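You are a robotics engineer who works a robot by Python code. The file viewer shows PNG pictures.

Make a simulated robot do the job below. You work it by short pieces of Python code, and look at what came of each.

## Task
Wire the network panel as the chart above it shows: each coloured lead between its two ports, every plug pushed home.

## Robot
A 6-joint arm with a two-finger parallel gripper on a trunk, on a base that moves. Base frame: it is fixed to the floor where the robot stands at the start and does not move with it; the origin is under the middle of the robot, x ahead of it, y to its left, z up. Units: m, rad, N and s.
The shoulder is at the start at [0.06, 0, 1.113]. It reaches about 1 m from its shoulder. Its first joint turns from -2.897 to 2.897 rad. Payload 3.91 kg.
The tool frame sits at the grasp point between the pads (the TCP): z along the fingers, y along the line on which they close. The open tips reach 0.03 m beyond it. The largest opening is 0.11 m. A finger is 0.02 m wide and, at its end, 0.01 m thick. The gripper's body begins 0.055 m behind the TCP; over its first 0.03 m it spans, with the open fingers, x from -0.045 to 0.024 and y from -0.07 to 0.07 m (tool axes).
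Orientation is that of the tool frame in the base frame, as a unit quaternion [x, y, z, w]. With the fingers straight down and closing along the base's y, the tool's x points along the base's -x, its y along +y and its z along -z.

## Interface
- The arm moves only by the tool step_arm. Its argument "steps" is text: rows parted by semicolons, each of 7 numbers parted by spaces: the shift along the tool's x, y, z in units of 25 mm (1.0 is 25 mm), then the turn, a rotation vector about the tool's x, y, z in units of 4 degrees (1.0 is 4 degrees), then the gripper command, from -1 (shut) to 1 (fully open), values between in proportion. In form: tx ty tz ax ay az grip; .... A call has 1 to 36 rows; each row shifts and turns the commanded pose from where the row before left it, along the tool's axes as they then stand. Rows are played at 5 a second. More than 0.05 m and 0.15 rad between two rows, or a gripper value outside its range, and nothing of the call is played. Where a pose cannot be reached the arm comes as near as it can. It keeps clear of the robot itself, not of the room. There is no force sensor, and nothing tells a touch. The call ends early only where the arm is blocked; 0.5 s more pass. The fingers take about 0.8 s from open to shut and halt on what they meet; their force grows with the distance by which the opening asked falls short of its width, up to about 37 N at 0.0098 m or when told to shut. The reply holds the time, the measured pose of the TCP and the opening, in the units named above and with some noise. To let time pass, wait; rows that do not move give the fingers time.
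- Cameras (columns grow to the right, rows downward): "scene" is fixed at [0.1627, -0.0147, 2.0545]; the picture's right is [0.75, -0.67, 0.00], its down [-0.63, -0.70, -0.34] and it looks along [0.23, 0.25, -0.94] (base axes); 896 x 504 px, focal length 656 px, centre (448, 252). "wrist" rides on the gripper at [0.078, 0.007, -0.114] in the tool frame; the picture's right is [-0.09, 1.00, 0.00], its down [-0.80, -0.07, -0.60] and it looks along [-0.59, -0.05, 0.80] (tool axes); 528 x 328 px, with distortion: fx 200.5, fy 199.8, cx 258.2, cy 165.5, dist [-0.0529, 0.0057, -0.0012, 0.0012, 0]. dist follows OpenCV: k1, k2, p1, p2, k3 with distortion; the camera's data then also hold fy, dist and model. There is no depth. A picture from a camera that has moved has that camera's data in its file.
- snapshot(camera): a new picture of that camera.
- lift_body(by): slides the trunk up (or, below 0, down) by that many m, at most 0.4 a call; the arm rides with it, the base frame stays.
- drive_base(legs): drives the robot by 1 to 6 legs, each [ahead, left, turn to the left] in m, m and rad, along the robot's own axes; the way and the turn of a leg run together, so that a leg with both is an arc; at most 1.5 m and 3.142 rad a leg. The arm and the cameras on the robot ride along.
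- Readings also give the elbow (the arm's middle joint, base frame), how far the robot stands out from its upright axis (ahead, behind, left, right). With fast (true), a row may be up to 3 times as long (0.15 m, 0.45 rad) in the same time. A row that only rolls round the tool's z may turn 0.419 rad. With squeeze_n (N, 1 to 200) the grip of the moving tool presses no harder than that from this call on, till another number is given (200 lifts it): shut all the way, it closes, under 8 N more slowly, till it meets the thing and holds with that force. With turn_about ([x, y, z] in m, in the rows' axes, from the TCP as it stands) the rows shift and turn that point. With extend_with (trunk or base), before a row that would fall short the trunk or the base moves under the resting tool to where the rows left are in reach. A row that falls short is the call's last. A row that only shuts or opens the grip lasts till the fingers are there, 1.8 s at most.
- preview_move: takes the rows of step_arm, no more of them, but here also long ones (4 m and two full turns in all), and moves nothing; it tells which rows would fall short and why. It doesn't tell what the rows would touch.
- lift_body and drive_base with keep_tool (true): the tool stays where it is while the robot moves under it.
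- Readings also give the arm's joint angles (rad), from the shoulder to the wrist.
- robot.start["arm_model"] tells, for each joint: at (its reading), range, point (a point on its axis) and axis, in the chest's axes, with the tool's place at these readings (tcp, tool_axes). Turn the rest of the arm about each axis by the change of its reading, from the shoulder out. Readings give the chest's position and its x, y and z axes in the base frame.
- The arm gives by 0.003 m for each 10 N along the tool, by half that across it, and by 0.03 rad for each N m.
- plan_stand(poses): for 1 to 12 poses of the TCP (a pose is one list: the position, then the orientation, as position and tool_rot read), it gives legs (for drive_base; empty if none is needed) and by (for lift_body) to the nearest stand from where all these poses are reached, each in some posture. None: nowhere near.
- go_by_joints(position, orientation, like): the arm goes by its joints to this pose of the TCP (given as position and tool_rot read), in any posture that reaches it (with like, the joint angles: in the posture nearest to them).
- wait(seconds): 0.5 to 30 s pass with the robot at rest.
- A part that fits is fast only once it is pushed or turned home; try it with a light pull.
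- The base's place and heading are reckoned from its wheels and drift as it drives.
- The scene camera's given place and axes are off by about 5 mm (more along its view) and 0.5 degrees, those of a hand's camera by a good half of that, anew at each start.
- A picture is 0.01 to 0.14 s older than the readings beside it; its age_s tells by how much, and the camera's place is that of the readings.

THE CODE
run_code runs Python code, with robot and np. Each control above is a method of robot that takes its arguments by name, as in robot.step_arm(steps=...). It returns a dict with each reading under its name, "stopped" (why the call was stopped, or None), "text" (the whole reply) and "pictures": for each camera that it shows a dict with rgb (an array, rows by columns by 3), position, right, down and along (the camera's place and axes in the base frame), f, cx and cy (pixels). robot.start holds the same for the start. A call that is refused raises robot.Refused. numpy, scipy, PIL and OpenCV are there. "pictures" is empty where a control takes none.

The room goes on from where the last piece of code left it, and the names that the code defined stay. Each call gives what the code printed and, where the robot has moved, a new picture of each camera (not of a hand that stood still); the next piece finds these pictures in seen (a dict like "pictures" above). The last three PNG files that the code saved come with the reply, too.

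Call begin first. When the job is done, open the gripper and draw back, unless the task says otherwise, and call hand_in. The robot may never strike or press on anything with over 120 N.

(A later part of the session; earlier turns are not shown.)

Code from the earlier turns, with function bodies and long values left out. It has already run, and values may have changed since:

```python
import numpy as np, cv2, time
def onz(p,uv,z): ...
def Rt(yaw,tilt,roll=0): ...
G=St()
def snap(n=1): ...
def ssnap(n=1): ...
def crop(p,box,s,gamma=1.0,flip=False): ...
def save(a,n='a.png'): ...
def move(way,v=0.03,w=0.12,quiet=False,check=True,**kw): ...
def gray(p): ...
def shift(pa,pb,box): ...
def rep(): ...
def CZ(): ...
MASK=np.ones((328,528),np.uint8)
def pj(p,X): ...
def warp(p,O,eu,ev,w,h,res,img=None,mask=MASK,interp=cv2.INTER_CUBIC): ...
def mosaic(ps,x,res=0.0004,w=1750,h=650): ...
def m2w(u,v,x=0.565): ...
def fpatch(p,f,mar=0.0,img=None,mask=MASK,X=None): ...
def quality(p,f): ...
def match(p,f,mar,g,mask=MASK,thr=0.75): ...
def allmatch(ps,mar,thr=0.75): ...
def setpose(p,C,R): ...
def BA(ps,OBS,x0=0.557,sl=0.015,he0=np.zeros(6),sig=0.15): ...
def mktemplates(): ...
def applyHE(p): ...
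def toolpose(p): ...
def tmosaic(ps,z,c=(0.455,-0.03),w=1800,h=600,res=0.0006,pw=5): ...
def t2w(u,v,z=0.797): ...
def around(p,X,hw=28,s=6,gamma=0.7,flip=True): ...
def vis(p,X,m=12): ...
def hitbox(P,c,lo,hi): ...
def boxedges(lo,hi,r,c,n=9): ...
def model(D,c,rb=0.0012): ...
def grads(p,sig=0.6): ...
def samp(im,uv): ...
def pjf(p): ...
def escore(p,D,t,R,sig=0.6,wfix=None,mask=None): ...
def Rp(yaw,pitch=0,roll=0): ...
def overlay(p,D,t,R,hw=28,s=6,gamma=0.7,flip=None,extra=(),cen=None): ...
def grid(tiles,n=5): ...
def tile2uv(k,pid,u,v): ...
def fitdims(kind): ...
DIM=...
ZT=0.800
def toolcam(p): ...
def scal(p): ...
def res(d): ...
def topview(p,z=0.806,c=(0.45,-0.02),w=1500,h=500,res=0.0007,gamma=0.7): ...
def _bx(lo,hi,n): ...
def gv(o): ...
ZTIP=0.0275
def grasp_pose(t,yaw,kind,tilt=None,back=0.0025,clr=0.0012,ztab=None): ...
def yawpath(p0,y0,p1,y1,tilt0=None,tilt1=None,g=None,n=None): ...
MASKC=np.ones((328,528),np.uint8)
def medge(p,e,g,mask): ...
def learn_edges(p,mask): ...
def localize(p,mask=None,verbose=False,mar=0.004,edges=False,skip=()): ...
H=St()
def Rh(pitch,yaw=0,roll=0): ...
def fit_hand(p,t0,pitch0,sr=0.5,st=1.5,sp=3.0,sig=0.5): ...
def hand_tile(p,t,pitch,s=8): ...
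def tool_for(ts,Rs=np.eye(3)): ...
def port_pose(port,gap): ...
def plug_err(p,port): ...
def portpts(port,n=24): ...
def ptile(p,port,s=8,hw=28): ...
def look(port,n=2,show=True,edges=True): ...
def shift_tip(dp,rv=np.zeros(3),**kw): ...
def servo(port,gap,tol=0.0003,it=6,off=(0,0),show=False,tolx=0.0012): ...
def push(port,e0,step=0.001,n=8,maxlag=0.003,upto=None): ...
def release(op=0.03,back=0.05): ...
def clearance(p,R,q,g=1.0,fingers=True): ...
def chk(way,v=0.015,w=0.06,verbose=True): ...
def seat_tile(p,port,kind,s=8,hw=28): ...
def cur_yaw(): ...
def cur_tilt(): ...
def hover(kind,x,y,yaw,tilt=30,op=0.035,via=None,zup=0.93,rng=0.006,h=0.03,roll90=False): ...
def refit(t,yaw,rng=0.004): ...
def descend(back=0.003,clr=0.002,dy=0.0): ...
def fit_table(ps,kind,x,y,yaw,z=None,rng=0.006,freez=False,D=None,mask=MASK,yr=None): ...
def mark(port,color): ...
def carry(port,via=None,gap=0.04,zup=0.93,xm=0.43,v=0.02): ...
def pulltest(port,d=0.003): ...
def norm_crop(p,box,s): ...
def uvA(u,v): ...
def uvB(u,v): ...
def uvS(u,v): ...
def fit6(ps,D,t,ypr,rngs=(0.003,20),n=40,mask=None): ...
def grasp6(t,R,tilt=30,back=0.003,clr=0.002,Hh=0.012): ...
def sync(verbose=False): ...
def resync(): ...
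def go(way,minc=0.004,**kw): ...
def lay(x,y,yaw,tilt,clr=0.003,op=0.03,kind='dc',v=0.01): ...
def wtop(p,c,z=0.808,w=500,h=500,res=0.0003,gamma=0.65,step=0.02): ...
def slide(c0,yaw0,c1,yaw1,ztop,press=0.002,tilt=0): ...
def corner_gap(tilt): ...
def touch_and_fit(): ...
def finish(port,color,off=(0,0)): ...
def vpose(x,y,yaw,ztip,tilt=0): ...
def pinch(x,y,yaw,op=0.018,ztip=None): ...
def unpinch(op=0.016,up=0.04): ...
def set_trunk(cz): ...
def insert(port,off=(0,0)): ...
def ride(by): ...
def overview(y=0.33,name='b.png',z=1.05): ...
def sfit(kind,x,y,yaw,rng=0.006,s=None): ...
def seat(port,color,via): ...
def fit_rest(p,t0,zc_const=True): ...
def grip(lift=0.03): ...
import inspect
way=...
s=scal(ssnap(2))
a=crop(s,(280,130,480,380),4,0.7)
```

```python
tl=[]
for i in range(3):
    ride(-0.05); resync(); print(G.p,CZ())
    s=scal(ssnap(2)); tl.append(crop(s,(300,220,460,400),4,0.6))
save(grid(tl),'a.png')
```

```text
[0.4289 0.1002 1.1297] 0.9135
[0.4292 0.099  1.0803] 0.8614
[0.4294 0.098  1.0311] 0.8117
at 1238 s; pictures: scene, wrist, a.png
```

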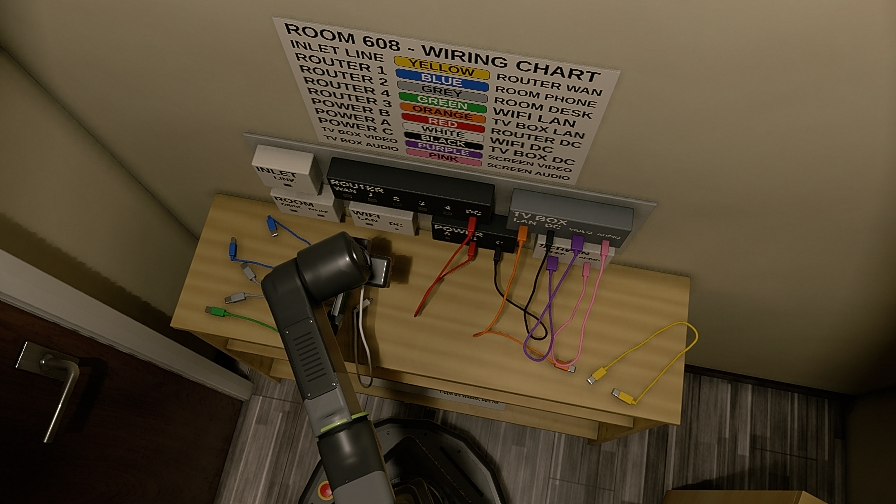

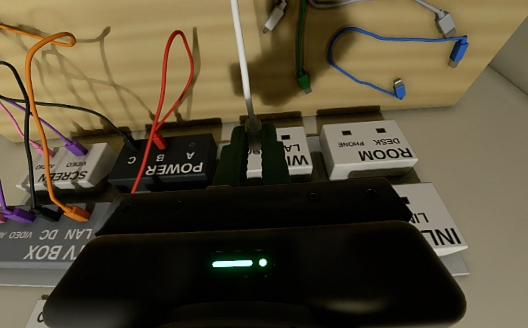

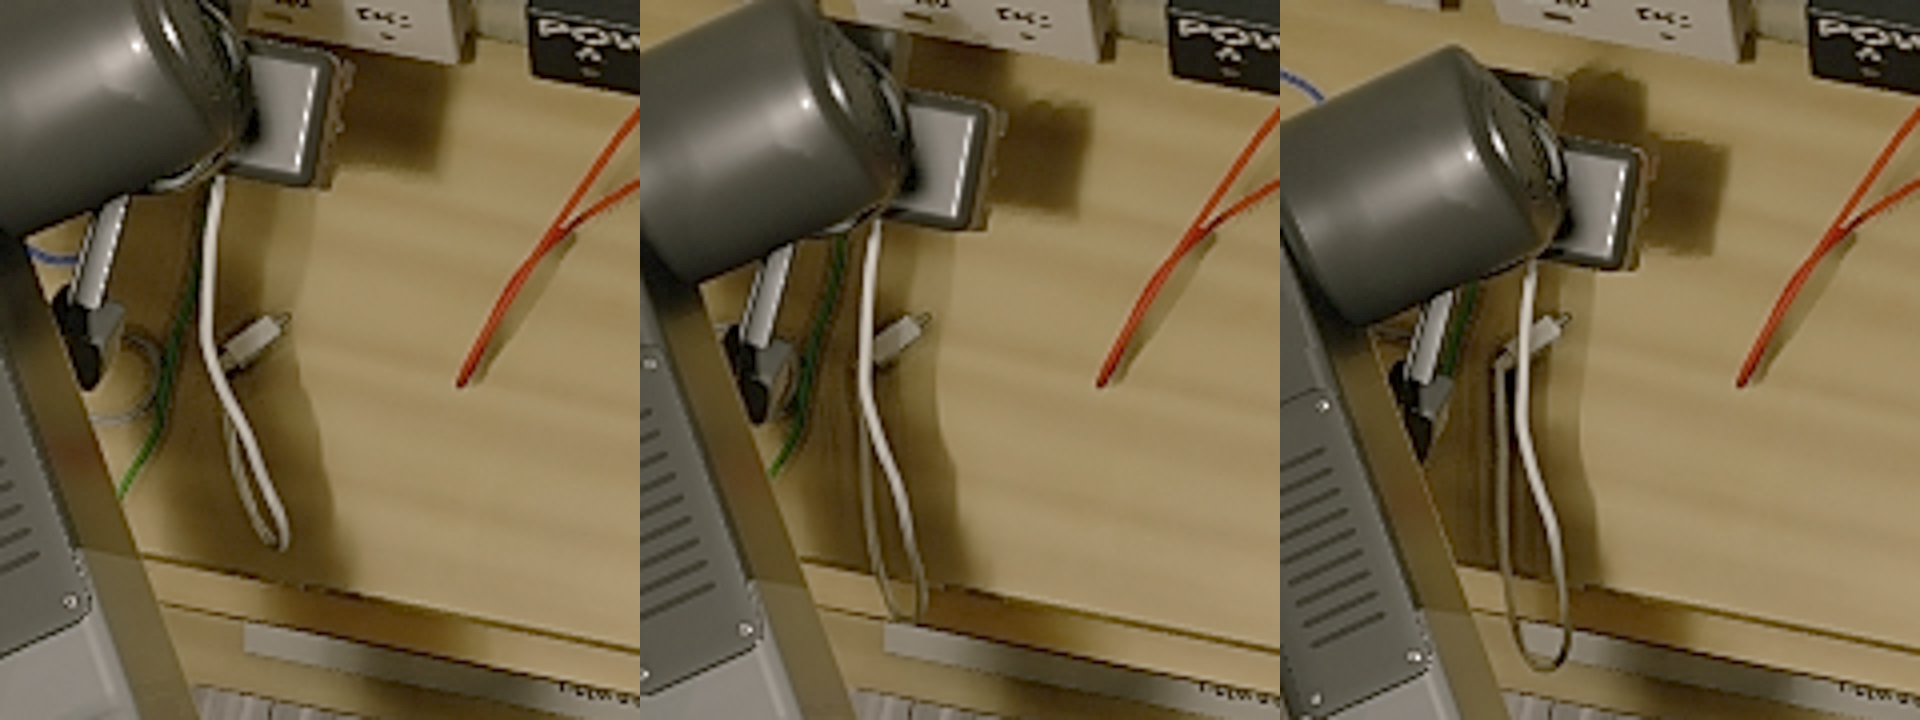

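```python
set_trunk(0.77)
via=[(np.array([0.44,0.09,0.98]),Rt(0,22)),(np.array([0.46,0.084,0.94]),Rt(0,25))]
tl=seat('WDC','white',via)
save(grid(tl),'a.png')
```

```text
trunk 0.7722 [-1.229  0.066  0.     1.332 -0.175  1.484  0.579]
loc 7 0 rms 0.68 [ 1.27 -0.1   0.68] [0.06 0.09 0.1 ]
['LINE', 'DESK', 'lDESK', 'PHONE', 'WLAN', 't7', 't8'] 27
in hand 0.0109 [-0.0118 -0.0001  0.0327] pitch 0.8 score 0.216 change [-0.03 -0.04 -0.7   0.39]
servo 1 tip err [-12.36  -0.31   0.44] ang [ 0.2 -0.2 -0.2] sd [0.06 0.08 0.05] n 8 21 rms 1.1
servo 1 tip err [-2.45 -0.31  0.3 ] ang [ 0.2 -0.1 -0.3] sd [0.04 0.07 0.04] n 8 18 rms 1.0
depth/lag -1.1/-0.1(-0.0,0.1) -0.7/0.6(-0.1,-0.1) -0.5/1.7(-0.1,-0.1) 0.9/1.5(0.0,-0.1) 1.6/2.0(0.0,-0.1) 2.6/2.2(0.1,-0.0) 3.1/2.9(0.0,-0.0) 3.8/3.8(0.1,-0.0) 4.5/4.7(0.2,-0.0) 4.7/6.1(0.2,-0.0) 8.3/4.0(0.0,-0.0) 8.6/5.4(0.1,-0.0) 8.6/7.0(0.1,-0.0)
in hand [-0.0115 -0.      0.0332] pitch 0.3 change [ 0.25  0.09 -0.23  0.15] ang [ 0.3  0.7 -0.2] n 10 14
home
pull test: 8.5 -> 8.5 -> 8.6
released; plugged: 10
at 1267 s; pictures: scene, wrist, a.png
```

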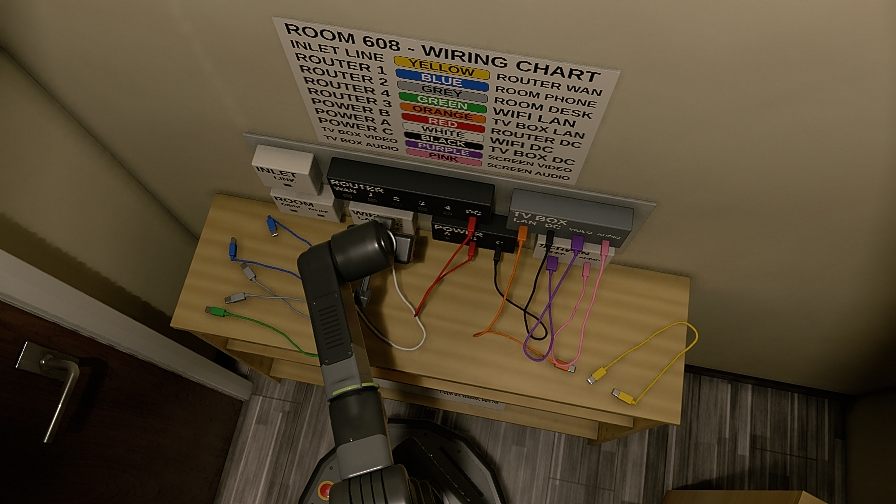

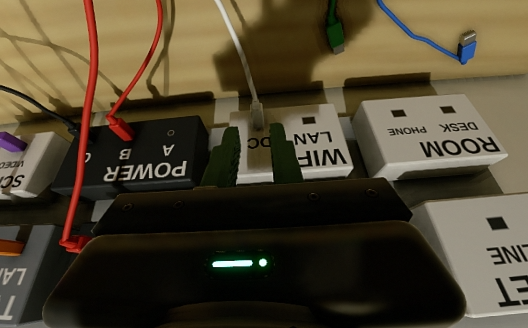

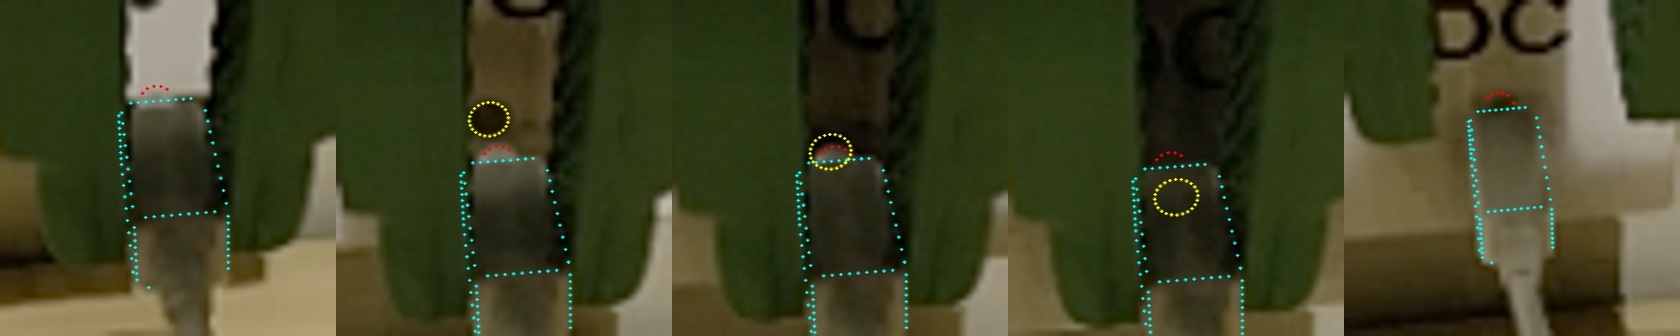

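```python
print(G.cp, cur_tilt())
overview()
```

```text
[0.5076 0.0836 0.9672] 25.08865746157441
at 1270 s; pictures: scene, wrist, b.png
```

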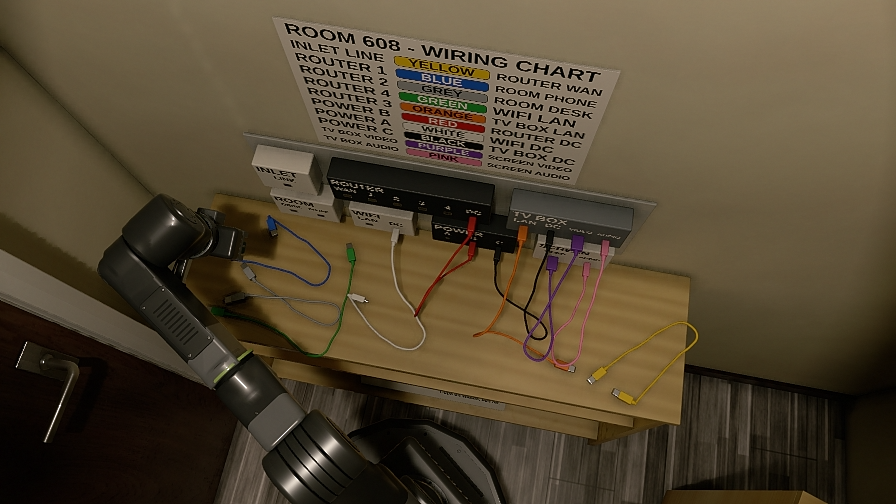

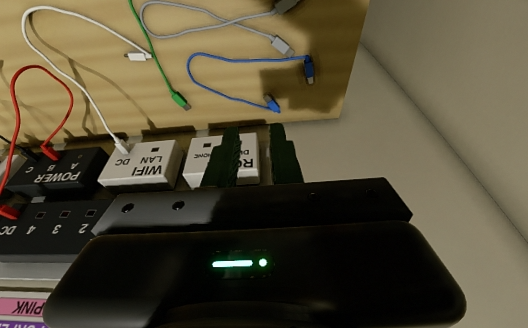

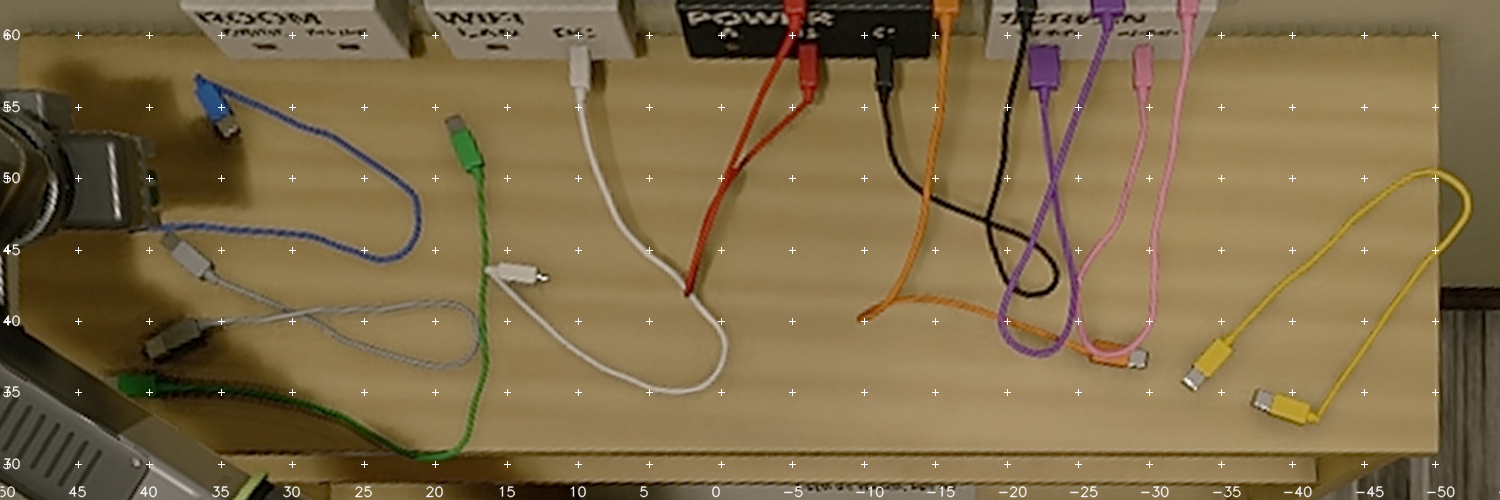

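```python
x,y,yw=sfit('dc',0.432,0.129,-100)
tl=[hover('dc',x,y,yw,tilt=5,op=0.02,zup=0.98,rng=0.0045)]
save(grid(tl),'a.png')
```

```text
scene fit [0.4301 0.1309 0.806 ] -99.0 0.291
fit [0.4309 0.1295 0.806 ] yaw -99.0 score 0.318 moved [ 0.7 -1.4] -0.1
at 1275 s; pictures: scene, wrist, a.png
```

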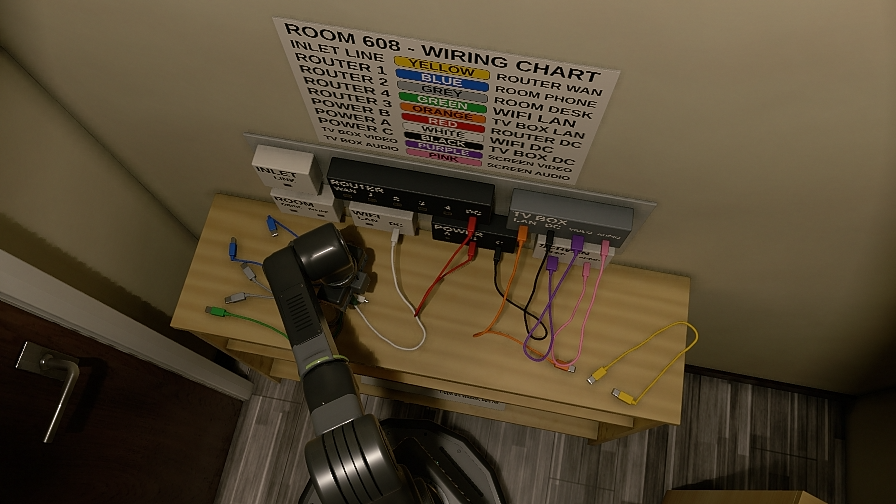

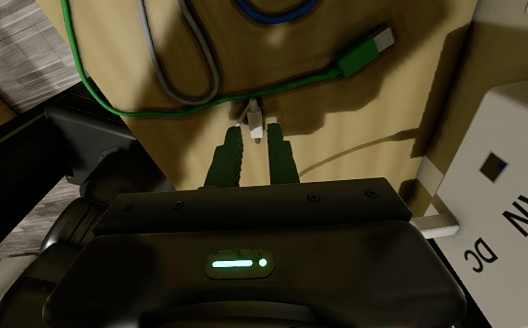

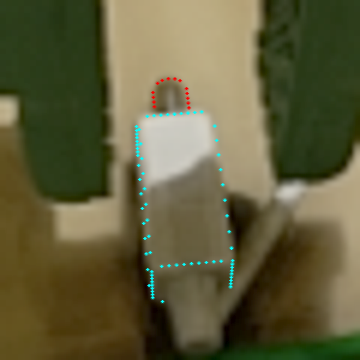

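```python
d=Rp(H.wy)[:,0]; c=H.wt-0.000*d
tl=pinch(c[0],c[1],H.wy,op=0.018,ztip=ZT+0.005)
print(G.open)
save(grid(tl),'a.png')
```

```text
at [0.4288 0.1292 0.8332] err [-2.09 -0.29 -1.8 ] [-0.02 -0.26  0.09] open 0.0181
at [0.4293 0.129  0.8333] err [-1.63 -0.51 -1.7 ] [ 0.04 -0.11  0.09] open 0.0108
at [0.429  0.1288 0.8384] err [-1.88 -0.69 -2.6 ] [-0.02 -0.26  0.09] open 0.0108
0.0108
at 1281 s; pictures: scene, wrist, a.png
```

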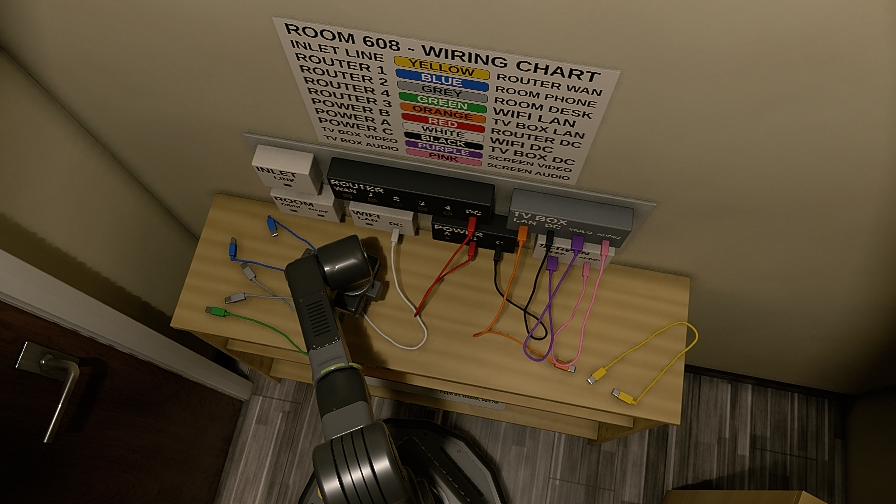

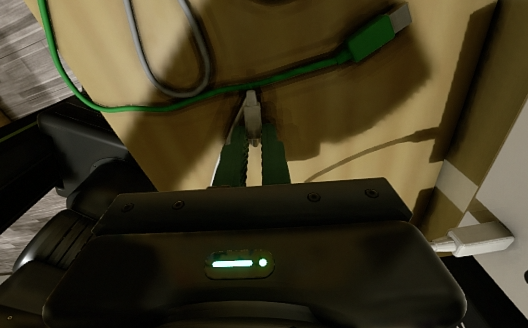

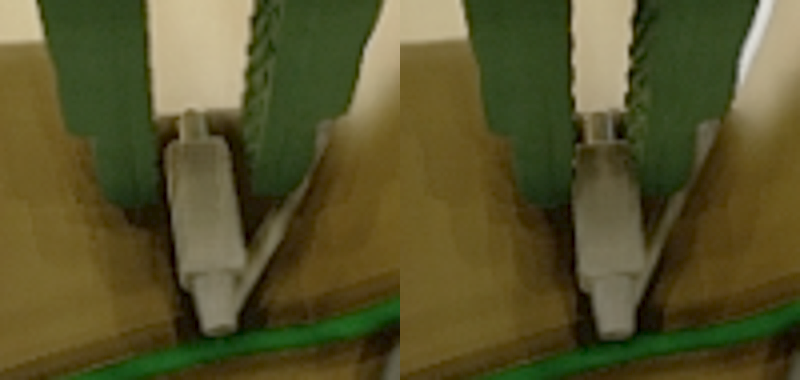

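```python
p0=G.cp.copy(); p1=np.array([0.452,0.125,p0[2]+0.002])
go(yawpath(p0,-99,p1,15,0,0,n=18),v=0.01,w=0.08,minc=0.002)
move([vpose(0.452,0.125,15,ZT+0.0052)],v=0.003)
unpinch(op=0.02,up=0.04)
p=localize(snap(2),mask=MASK*MASKC)
t,yw,sc=fit_table([p],'dc',0.452,0.125,15,rng=0.005);print(t,yw,sc)
save(grid([overlay(p,DIM['dc'],t,Rp(yw),40,6)]),'a.png')
```

```text
at [0.4512 0.1243 0.8439] err [-0.75 -0.67  0.9 ] [-0.11  0.02 -0.08] open 0.0108
at [0.4522 0.1256 0.8364] err [0.2  0.61 0.9 ] [-0.11  0.02 -0.23] open 0.0108
[0.4574 0.1197 0.806 ] -0.5427129896522551 0.17807832389906625
at 1293 s; pictures: scene, wrist, a.png
```

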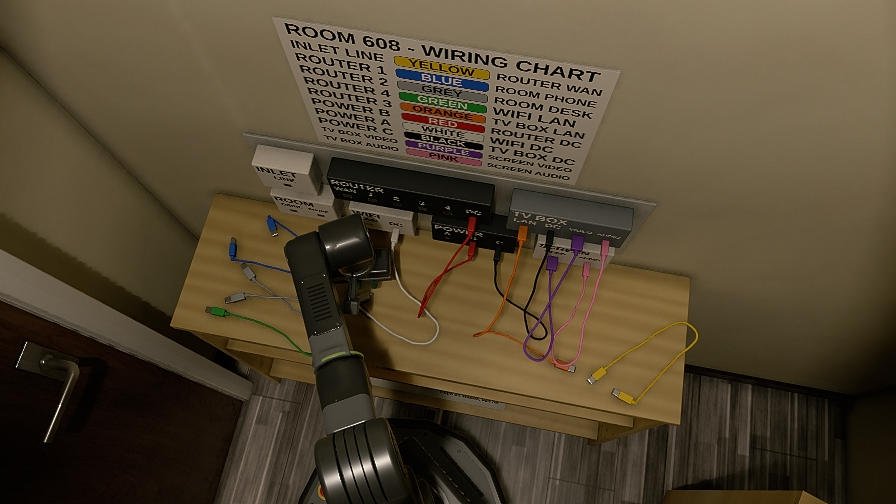

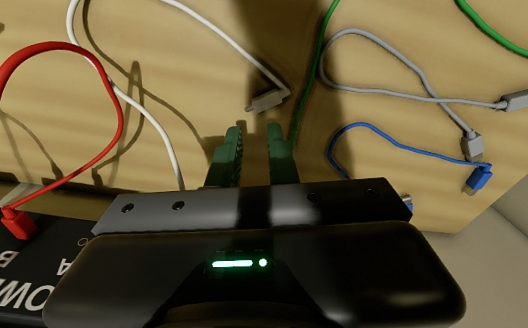

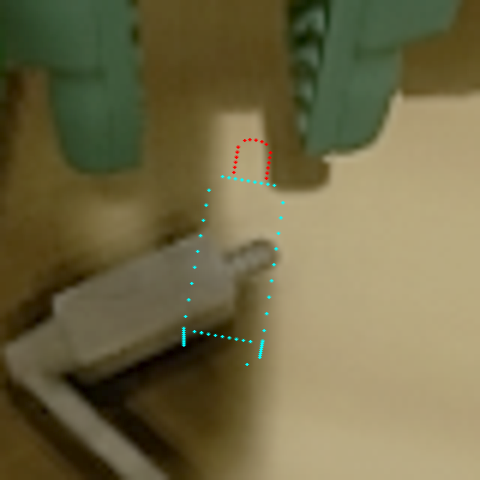

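```python
t,yw,sc=fit_table([p],'dc',0.446,0.122,-52,rng=0.006);print(t,yw,sc)
save(grid([wtop(p,(0.43,0.10),z=0.805,w=600,h=600,res=0.0003),overlay(p,DIM['dc'],t,Rp(yw),50,6)]),'a.png')
```

```text
[0.4435 0.1218 0.806 ] -55.72810471066471 0.24781651297753024
at 1293 s; pictures: a.png
```

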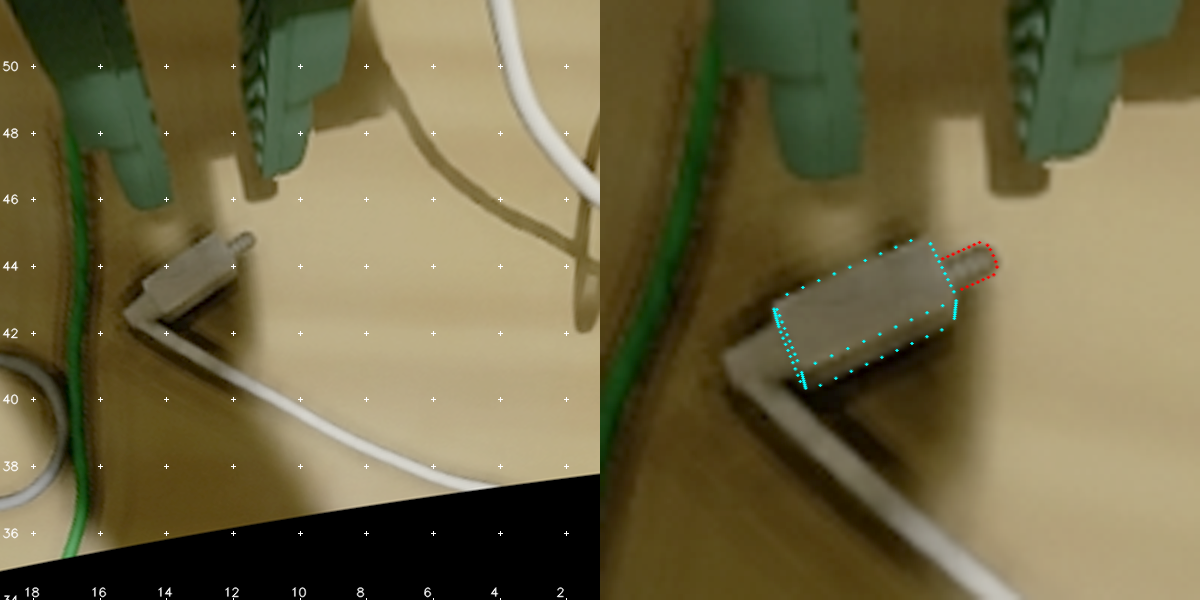

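```python
tl=[hover('dc',t[0],t[1],yw,tilt=36,op=0.024,zup=0.90,rng=0.004)]
tl.append(descend(back=0.004,clr=0.003))
save(grid(tl),'a.png')
```

```text
fit [0.4429 0.1228 0.806 ] yaw -44.6 score 0.263 moved [-0.6  1. ] 11.1
fit [0.4459 0.1229 0.806 ] yaw -45.9 score 0.252 moved [3.  0.1] -1.3
left to go [ 3.  -0.4 -1.6]
fit [0.4424 0.1222 0.806 ] yaw -48.3 score 0.249 moved [-3.5 -0.7] -2.4
corner z 0.8023 plug in tool [-0.0072 -0.0005  0.0355]
at 1300 s; pictures: scene, wrist, a.png
```

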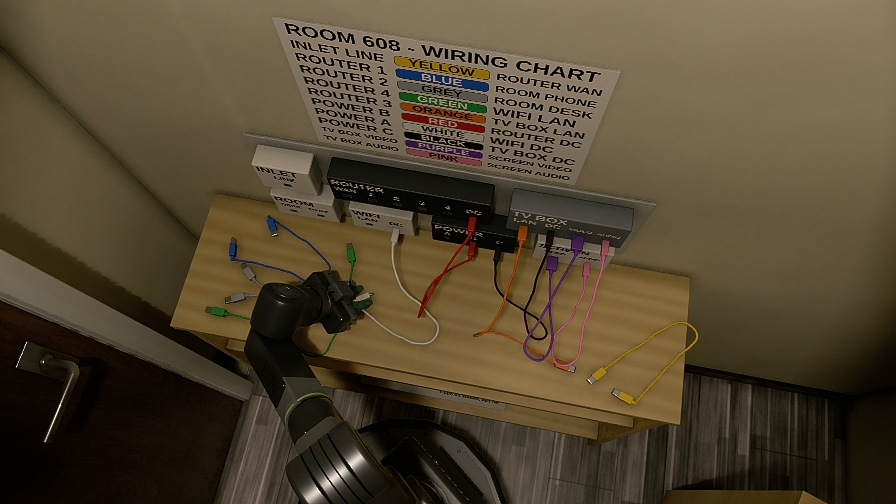

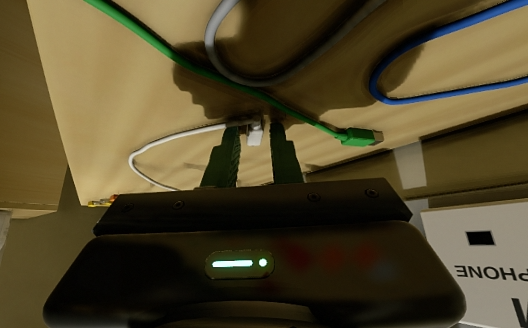

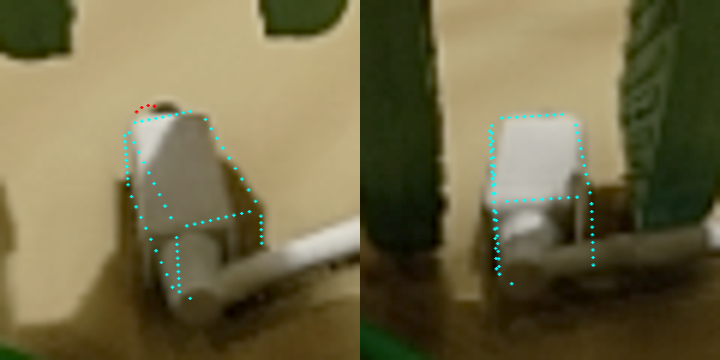

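```python
t2,y2,sc=fit_table([p,H.wp],'dc',t[0],t[1],yw,rng=0.002);print(t2,y2,sc)
gp,gR=grasp_pose(t2,y2,'dc',36,back=0.004,clr=0.003,ztab=ZT)
d=gp-toolpose(H.wp)[0];print(d)
move([(G.cp+d,gR)],v=0.004,w=0.04)
pq=localize(snap(3),mask=MASK*MASKC)
t3,y3,sc=fit_table([p,pq],'dc',t2[0],t2[1],y2,rng=0.001);print(t3,y3,sc)
t4,y4,sc=fit_table([pq],'dc',t2[0],t2[1],y2,rng=0.001);print(t4,y4,sc)
tp,tR=toolpose(pq);print(tR.T@(t3-tp),(tp+tR@[0.01,0,ZTIP])[2])
save(grid([overlay(pq,DIM['dc'],t3,Rp(y3),25,10),overlay(pq,DIM['dc'],t4,Rp(y4),25,10),crop(pq,(228,105,278,155),10,0.7,True)]),'a.png')
```

```text
[0.4432 0.1219 0.806 ] -54.23660796429372 0.2077131521267676
[0.0024 0.003  0.0007]
at [0.4274 0.1458 0.8307] err [-0.43 -0.46  0.99] [ 0.14  0.07 -0.08] open 0.0239
[0.4434 0.1219 0.806 ] -55.30350384102856 0.24209076783050495
[0.4423 0.1215 0.806 ] -57.01480809582248 0.2539217977668298
[-0.0088 -0.0015  0.0373] 0.8029973601834749
at 1302 s; pictures: scene, wrist, a.png
```

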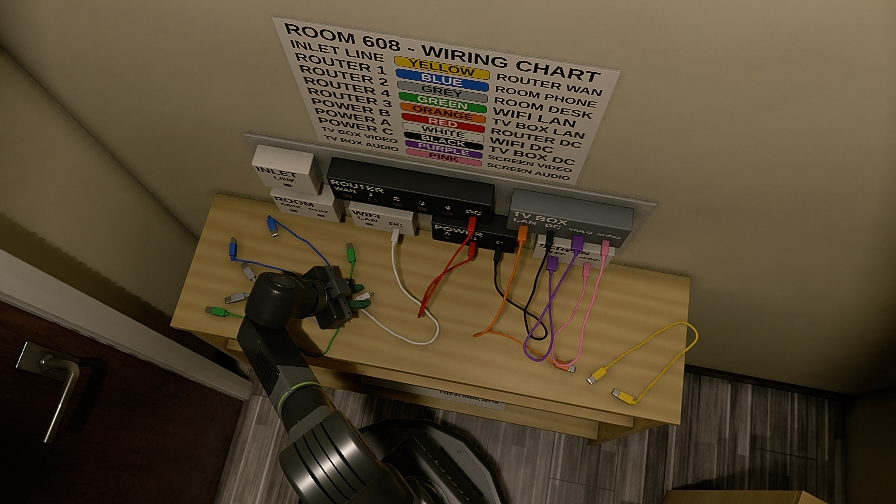

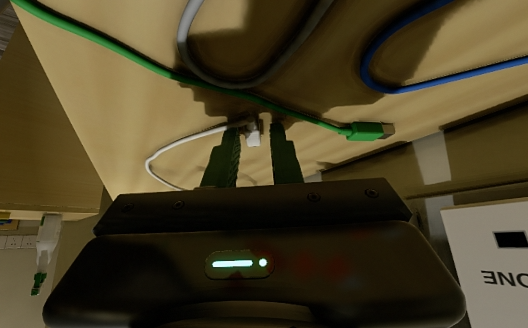

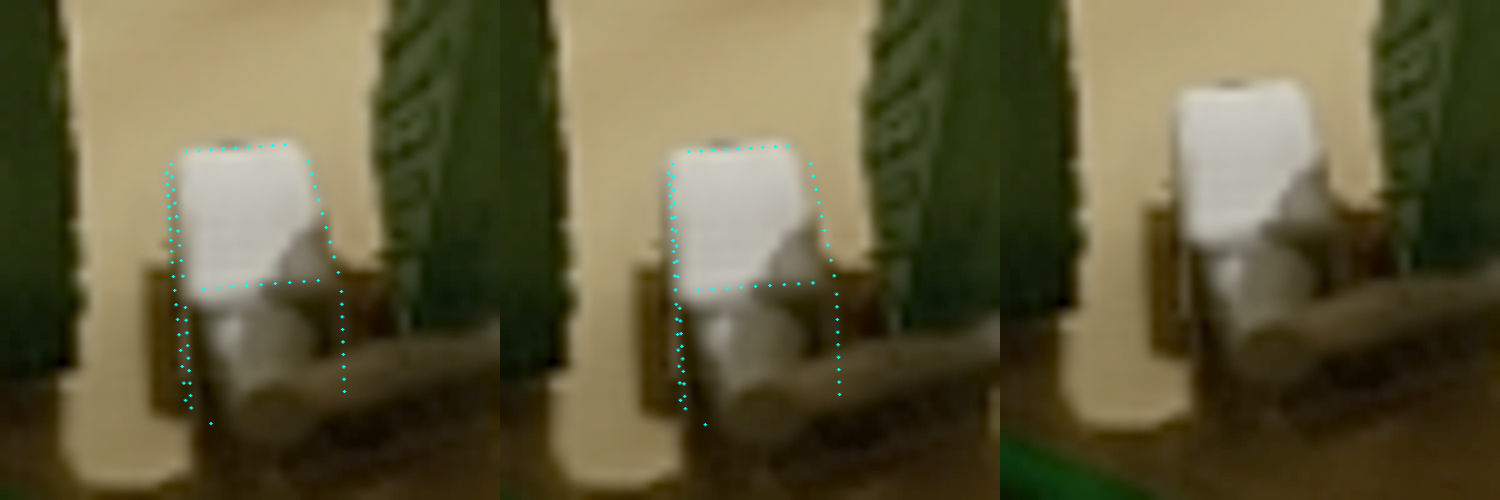

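```python
H.wt,H.wy,H.wp=t3,y3,pq; H.t0=tR.T@(t3-tp)
tl=grip()
print(H.t,H.pitch)
save(grid(tl),'a.png')
```

```text
resting: corner z 0.8019 plug in tool [-0.0091 -0.0027  0.0364] yaw off -2.8 score 0.253
free pitch -9.5 score 0.266 [-0.0079 -0.0025  0.0356]
PITCHED
shut 0.011 [-0.0081 -0.0003  0.0356] pitch -11.6 score 0.276
lifted 0.011 [-0.0083 -0.0005  0.0356] pitch -12.8 score 0.280
PLUG MOVED IN HAND
[-0.0083 -0.0001  0.0356] -12.824714836272369
at 1306 s; pictures: scene, wrist, a.png
```

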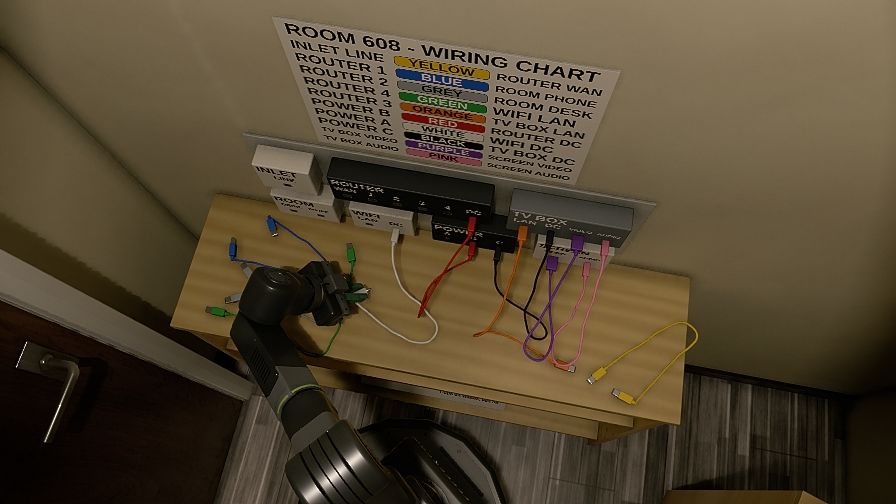

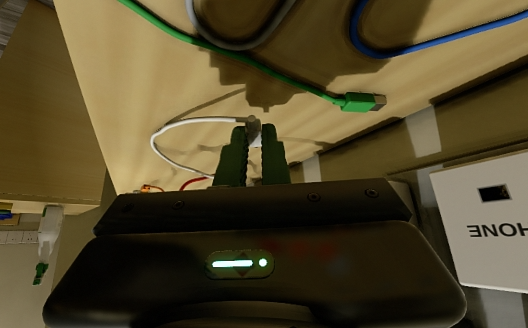

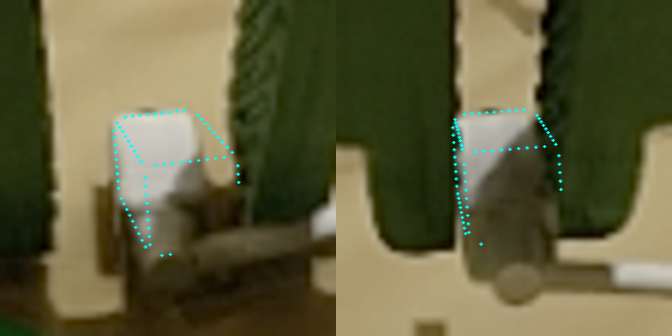

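```python
pc=applyHE(snap(6))
save(grid([hand_tile(pc,np.array([-0.0088,-0.0001,0.0373]),0,10),hand_tile(pc,np.array([-0.0082,-0.0001,0.0365]),0,10),crop(pc,(228,105,278,155),11,0.5,True)]),'a.png')
```

```text
at 1307 s; pictures: scene, wrist, a.png
```

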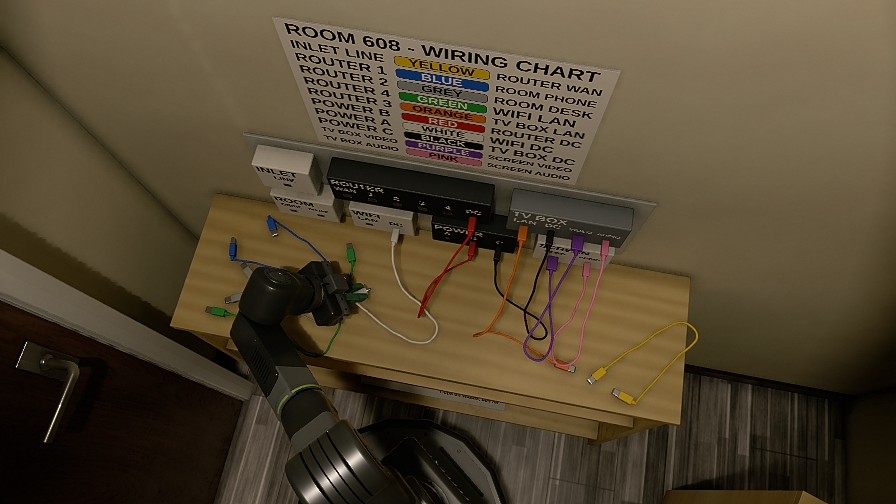

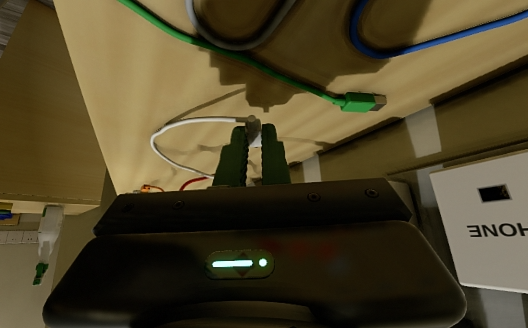

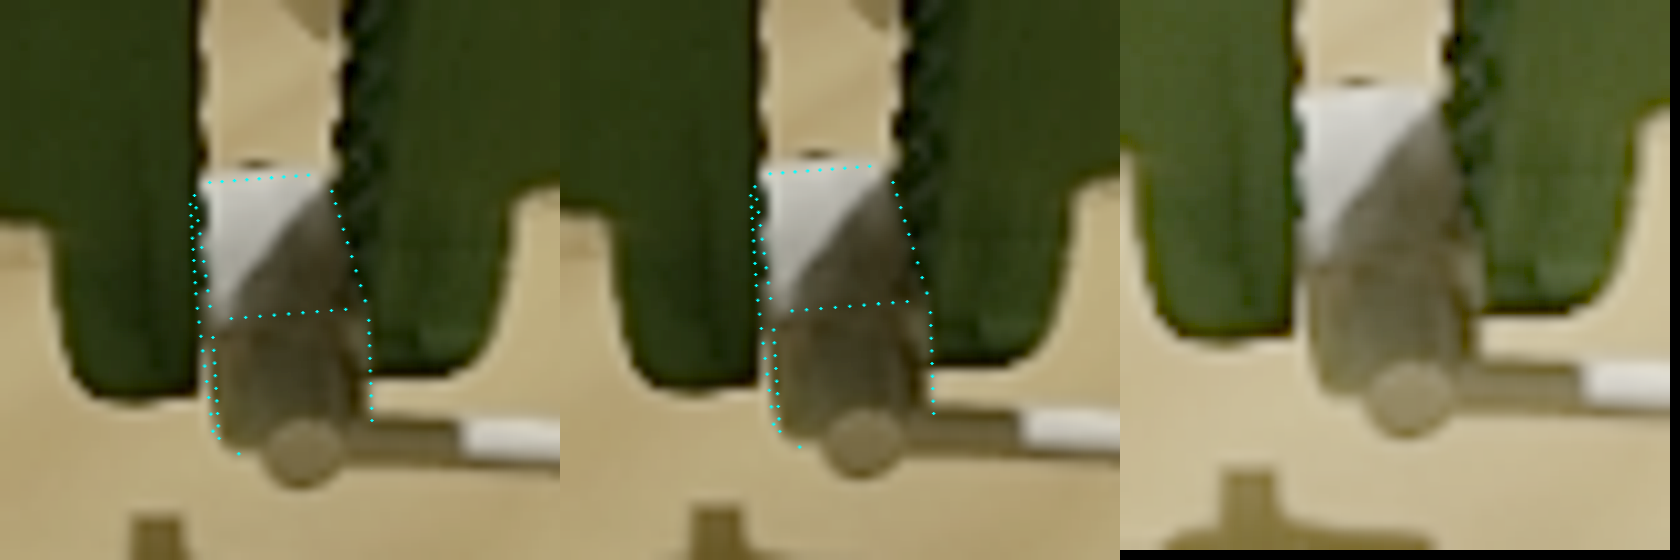

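```python
H.t=np.array([-0.0088,-0.0001,0.0368]);H.pitch=0
fp,fR=port_pose('PA',0.04);print(fp)
hp,hR=port_pose('PA',-0.009);chk([(fp,fR),(hp,hR)])
p0=G.cp.copy();p1=np.array([0.43,0.13,0.93])
via=[(p1,Rt(-55,34))]+yawpath(p1,-55,np.array([0.445,0.085,0.95]),0,34,36,n=9)+[(np.array([0.46,0.05,0.935]),Rt(0,36)),(np.array([fp[0],0.025,fp[2]]),Rt(0,36))]
chk(via+[(fp,fR)])
tl=[carry('PA',via=via,v=0.012)]
save(grid(tl),'a.png')
```

```text
[ 0.4804 -0.0146  0.922 ]
clear 0.004 boxes 9 sv 0.084 qmin [-1.48  0.03  0.    1.65 -0.7   0.74  0.35] qmax [-0.88  0.31  0.    1.85 -0.21  1.3   1.97] 
clear 0.029 plug PB 10 sv 0.084 qmin [-1.5  -0.01  0.    1.56 -0.63  0.74  0.4 ] qmax [-0.91  0.32  0.    1.78 -0.24  1.48  2.  ] 
loc 7 0 rms 0.56 [ 0.71  0.32 -0.33] [-0.04 -0.07 -0.04]
['PHONE', 'lPHONE', 'WLAN', 'lSVID', 'lSAUD', 't15', 't16'] 25
in hand 0.011 [-0.0092 -0.0002  0.0366] pitch 0.7 score 0.205 change [ 0.03 -0.1  -0.27  0.37]
at 1313 s; pictures: scene, wrist, a.png
```

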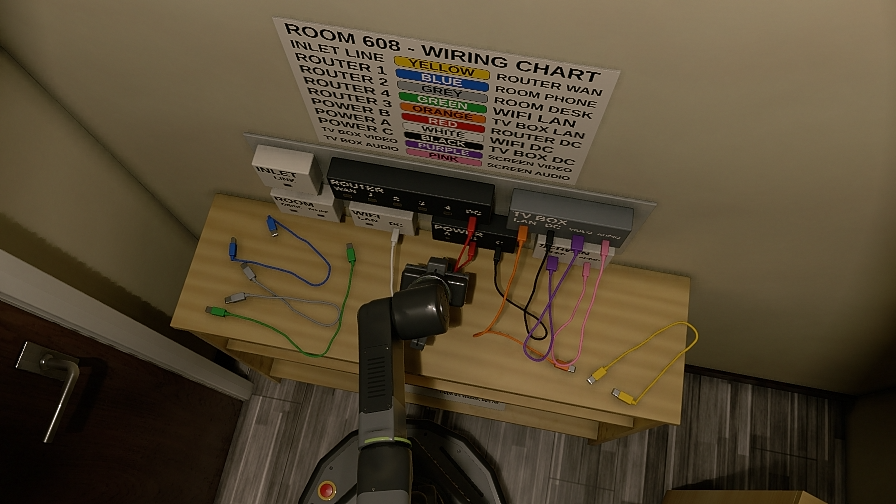

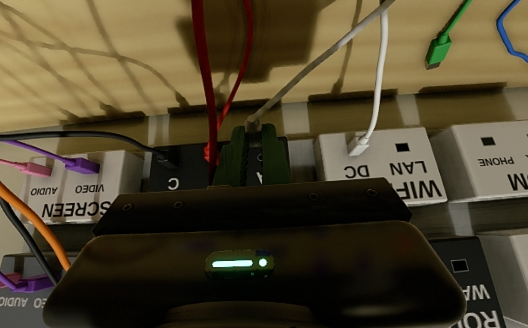

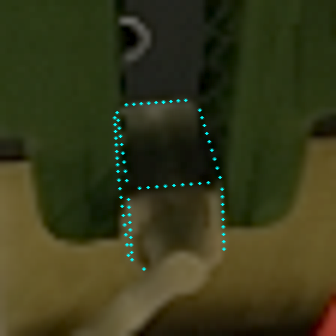

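```python
H.t=np.array([-0.0090,-0.0001,0.0367]);H.pitch=0.5
pB,e,a=servo('PA',0.012,tol=0.0005);tl=[ptile(pB,'PA',6)]
tl+=finish('PA','white')
save(grid(tl),'a.png')
```

```text
servo 5 tip err [-12.91   0.54   0.69] ang [0.3 0.1 0. ] sd [0.05 0.08 0.04] n 9 23 rms 1.2
servo 4 tip err [-2.13 -0.21  0.05] ang [0.3 0.1 0. ] sd [0.05 0.06 0.03] n 8 20 rms 1.2
depth/lag -0.8/-0.1(0.4,-0.4) 0.3/-0.1(0.0,-0.8) 1.1/0.3(-0.0,-0.8) 1.1/1.5(-0.1,-0.8) 1.7/2.2(-0.0,-0.8) 2.1/2.9(-0.0,-0.8) 3.3/3.0(-0.0,-0.8) 4.1/3.8(-0.0,-0.8) 4.7/4.8(-0.0,-0.8) 7.3/3.7(-0.0,-0.7) 8.9/3.7(-0.1,-0.7) 8.9/5.3(-0.1,-0.7) 9.0/6.9(-0.1,-0.8)
in hand [-0.0086 -0.0002  0.0365] pitch 1.3 change [-0.27 -0.08  0.41  0.4 ] ang [0.4 1.3 0.1] n 9 16
home
pull test: 8.9 -> 8.9 -> 8.9
released; plugged: 11
at 1345 s; pictures: scene, wrist, a.png
```

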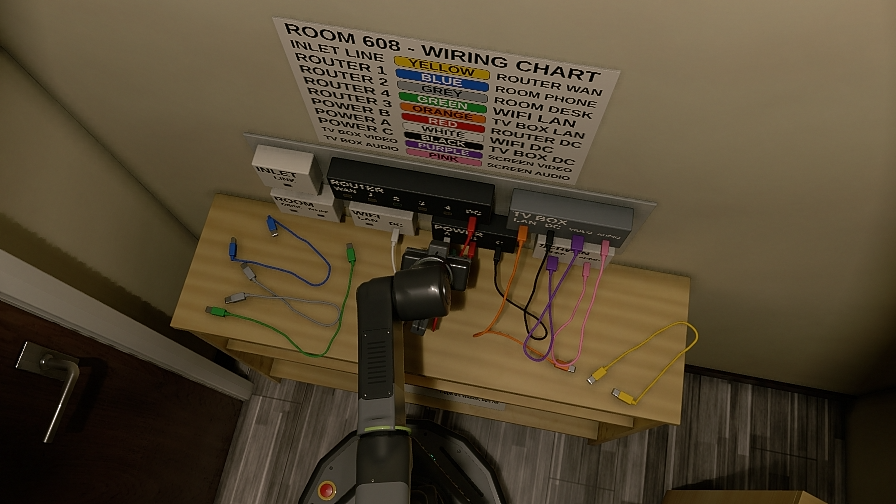

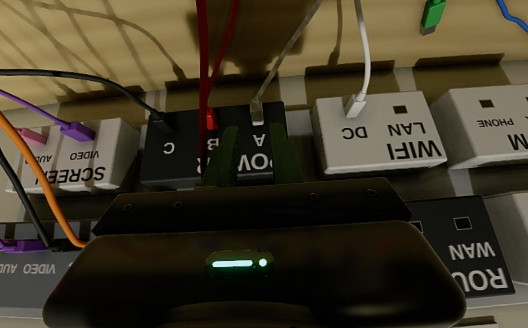

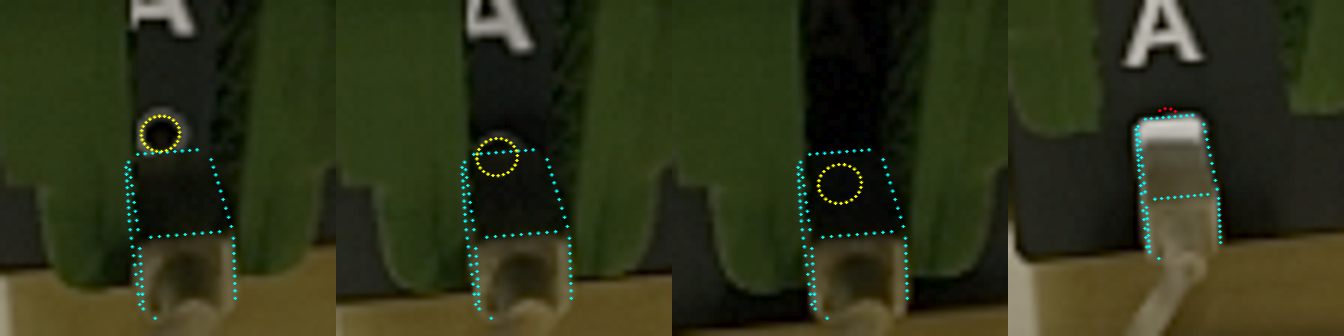

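```python
print(G.cp)
p0=G.cp.copy()
go([(p0+[-0.01,0.04,0.0],G.cR),(p0+[-0.03,0.10,0.03],G.cR),(np.array([0.44,0.14,1.03]),Rt(0,25))],v=0.012)
overview(y=0.37,z=1.08)
```

```text
[ 0.4956 -0.0148  0.9612]
at [0.4399 0.1382 1.031 ] err [-0.14 -1.83  1.  ] [0.13 0.14 0.12] open 0.0236
at 1351 s; pictures: scene, wrist, b.png
```

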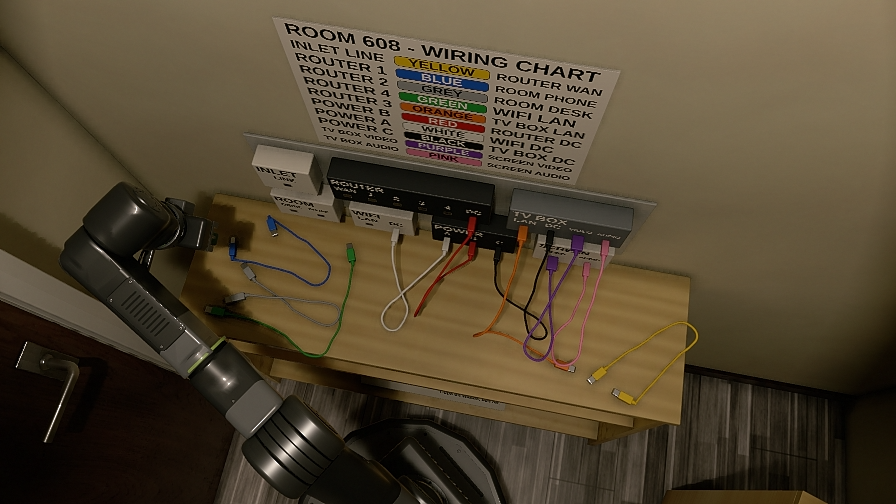

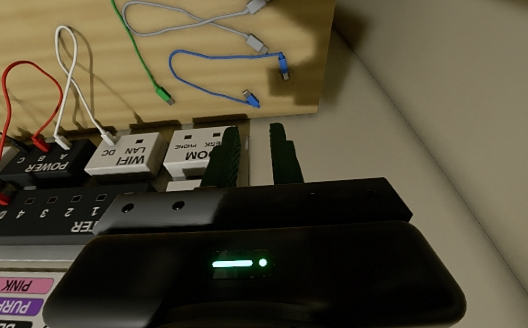

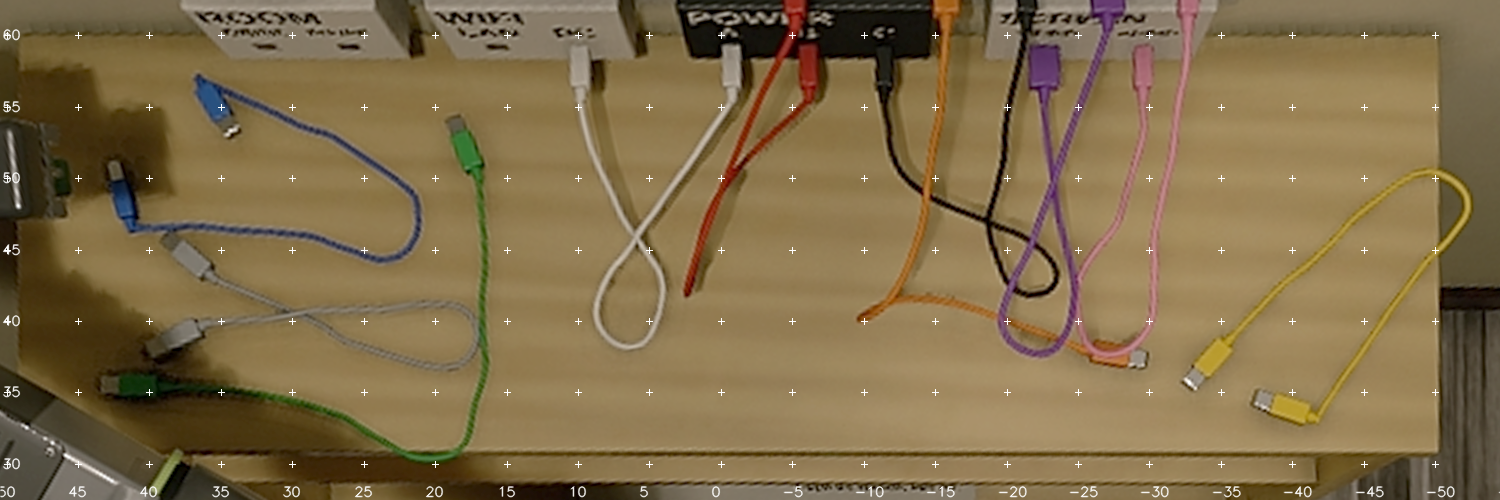

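```python
x,y,yw=sfit('rj',0.531,0.183,18)
for tilt in (28,32,36):
    gp,gR=grasp_pose(np.array([x,y,0.806]),yw,'rj',tilt,back=0.004,clr=0.003,ztab=ZT)
    chk([(np.array([0.44,0.25,1.0]),Rt(10,20),gv(0.03)),(np.r_[gp[:2],0.96],Rt(yw,15)),(gp+[0,0,0.03],gR),(gp,gR)])
    print(clear(gp+[0,0,0.02],gR,0.03) if 'clear' in globals() else '')
```

```text
scene fit [0.5306 0.1826 0.806 ] 23.4 0.337
clear 0.007 table 19 sv 0.090 qmin [-1.66  0.25  0.    0.74 -0.23  0.68  0.17] qmax [-1.21  0.48  0.    1.66 -0.04  1.77  0.93] 

clear 0.007 table 19 sv 0.075 qmin [-1.66  0.25  0.    0.74 -0.23  0.58  0.17] qmax [-1.21  0.48  0.    1.72 -0.04  1.77  0.93] 

clear 0.007 table 19 sv 0.060 qmin [-1.66  0.25  0.    0.74 -0.25  0.47  0.17] qmax [-1.22  0.48  0.    1.78 -0.04  1.77  0.93]
at 1351 s; pictures: none, as the robot has not moved
```

```python
tl=[hover('rj',x,y,yw,tilt=28,op=0.03,zup=0.96,rng=0.0045)]
tl.append(descend(back=0.004,clr=0.003))
save(grid(tl),'a.png')
```

```text
fit [0.5299 0.182  0.806 ] yaw 22.7 score 0.253 moved [-0.7 -0.5] -0.7
fit [0.532  0.1832 0.806 ] yaw 23.0 score 0.251 moved [2.1 1.2] 0.3
left to go [ 2.2  1.3 -2.3]
fit [0.5294 0.1836 0.806 ] yaw 22.8 score 0.245 moved [-2.6  0.4] -0.2
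corner z 0.8023 plug in tool [-0.0094  0.0002  0.0337]
at 1358 s; pictures: scene, wrist, a.png
```

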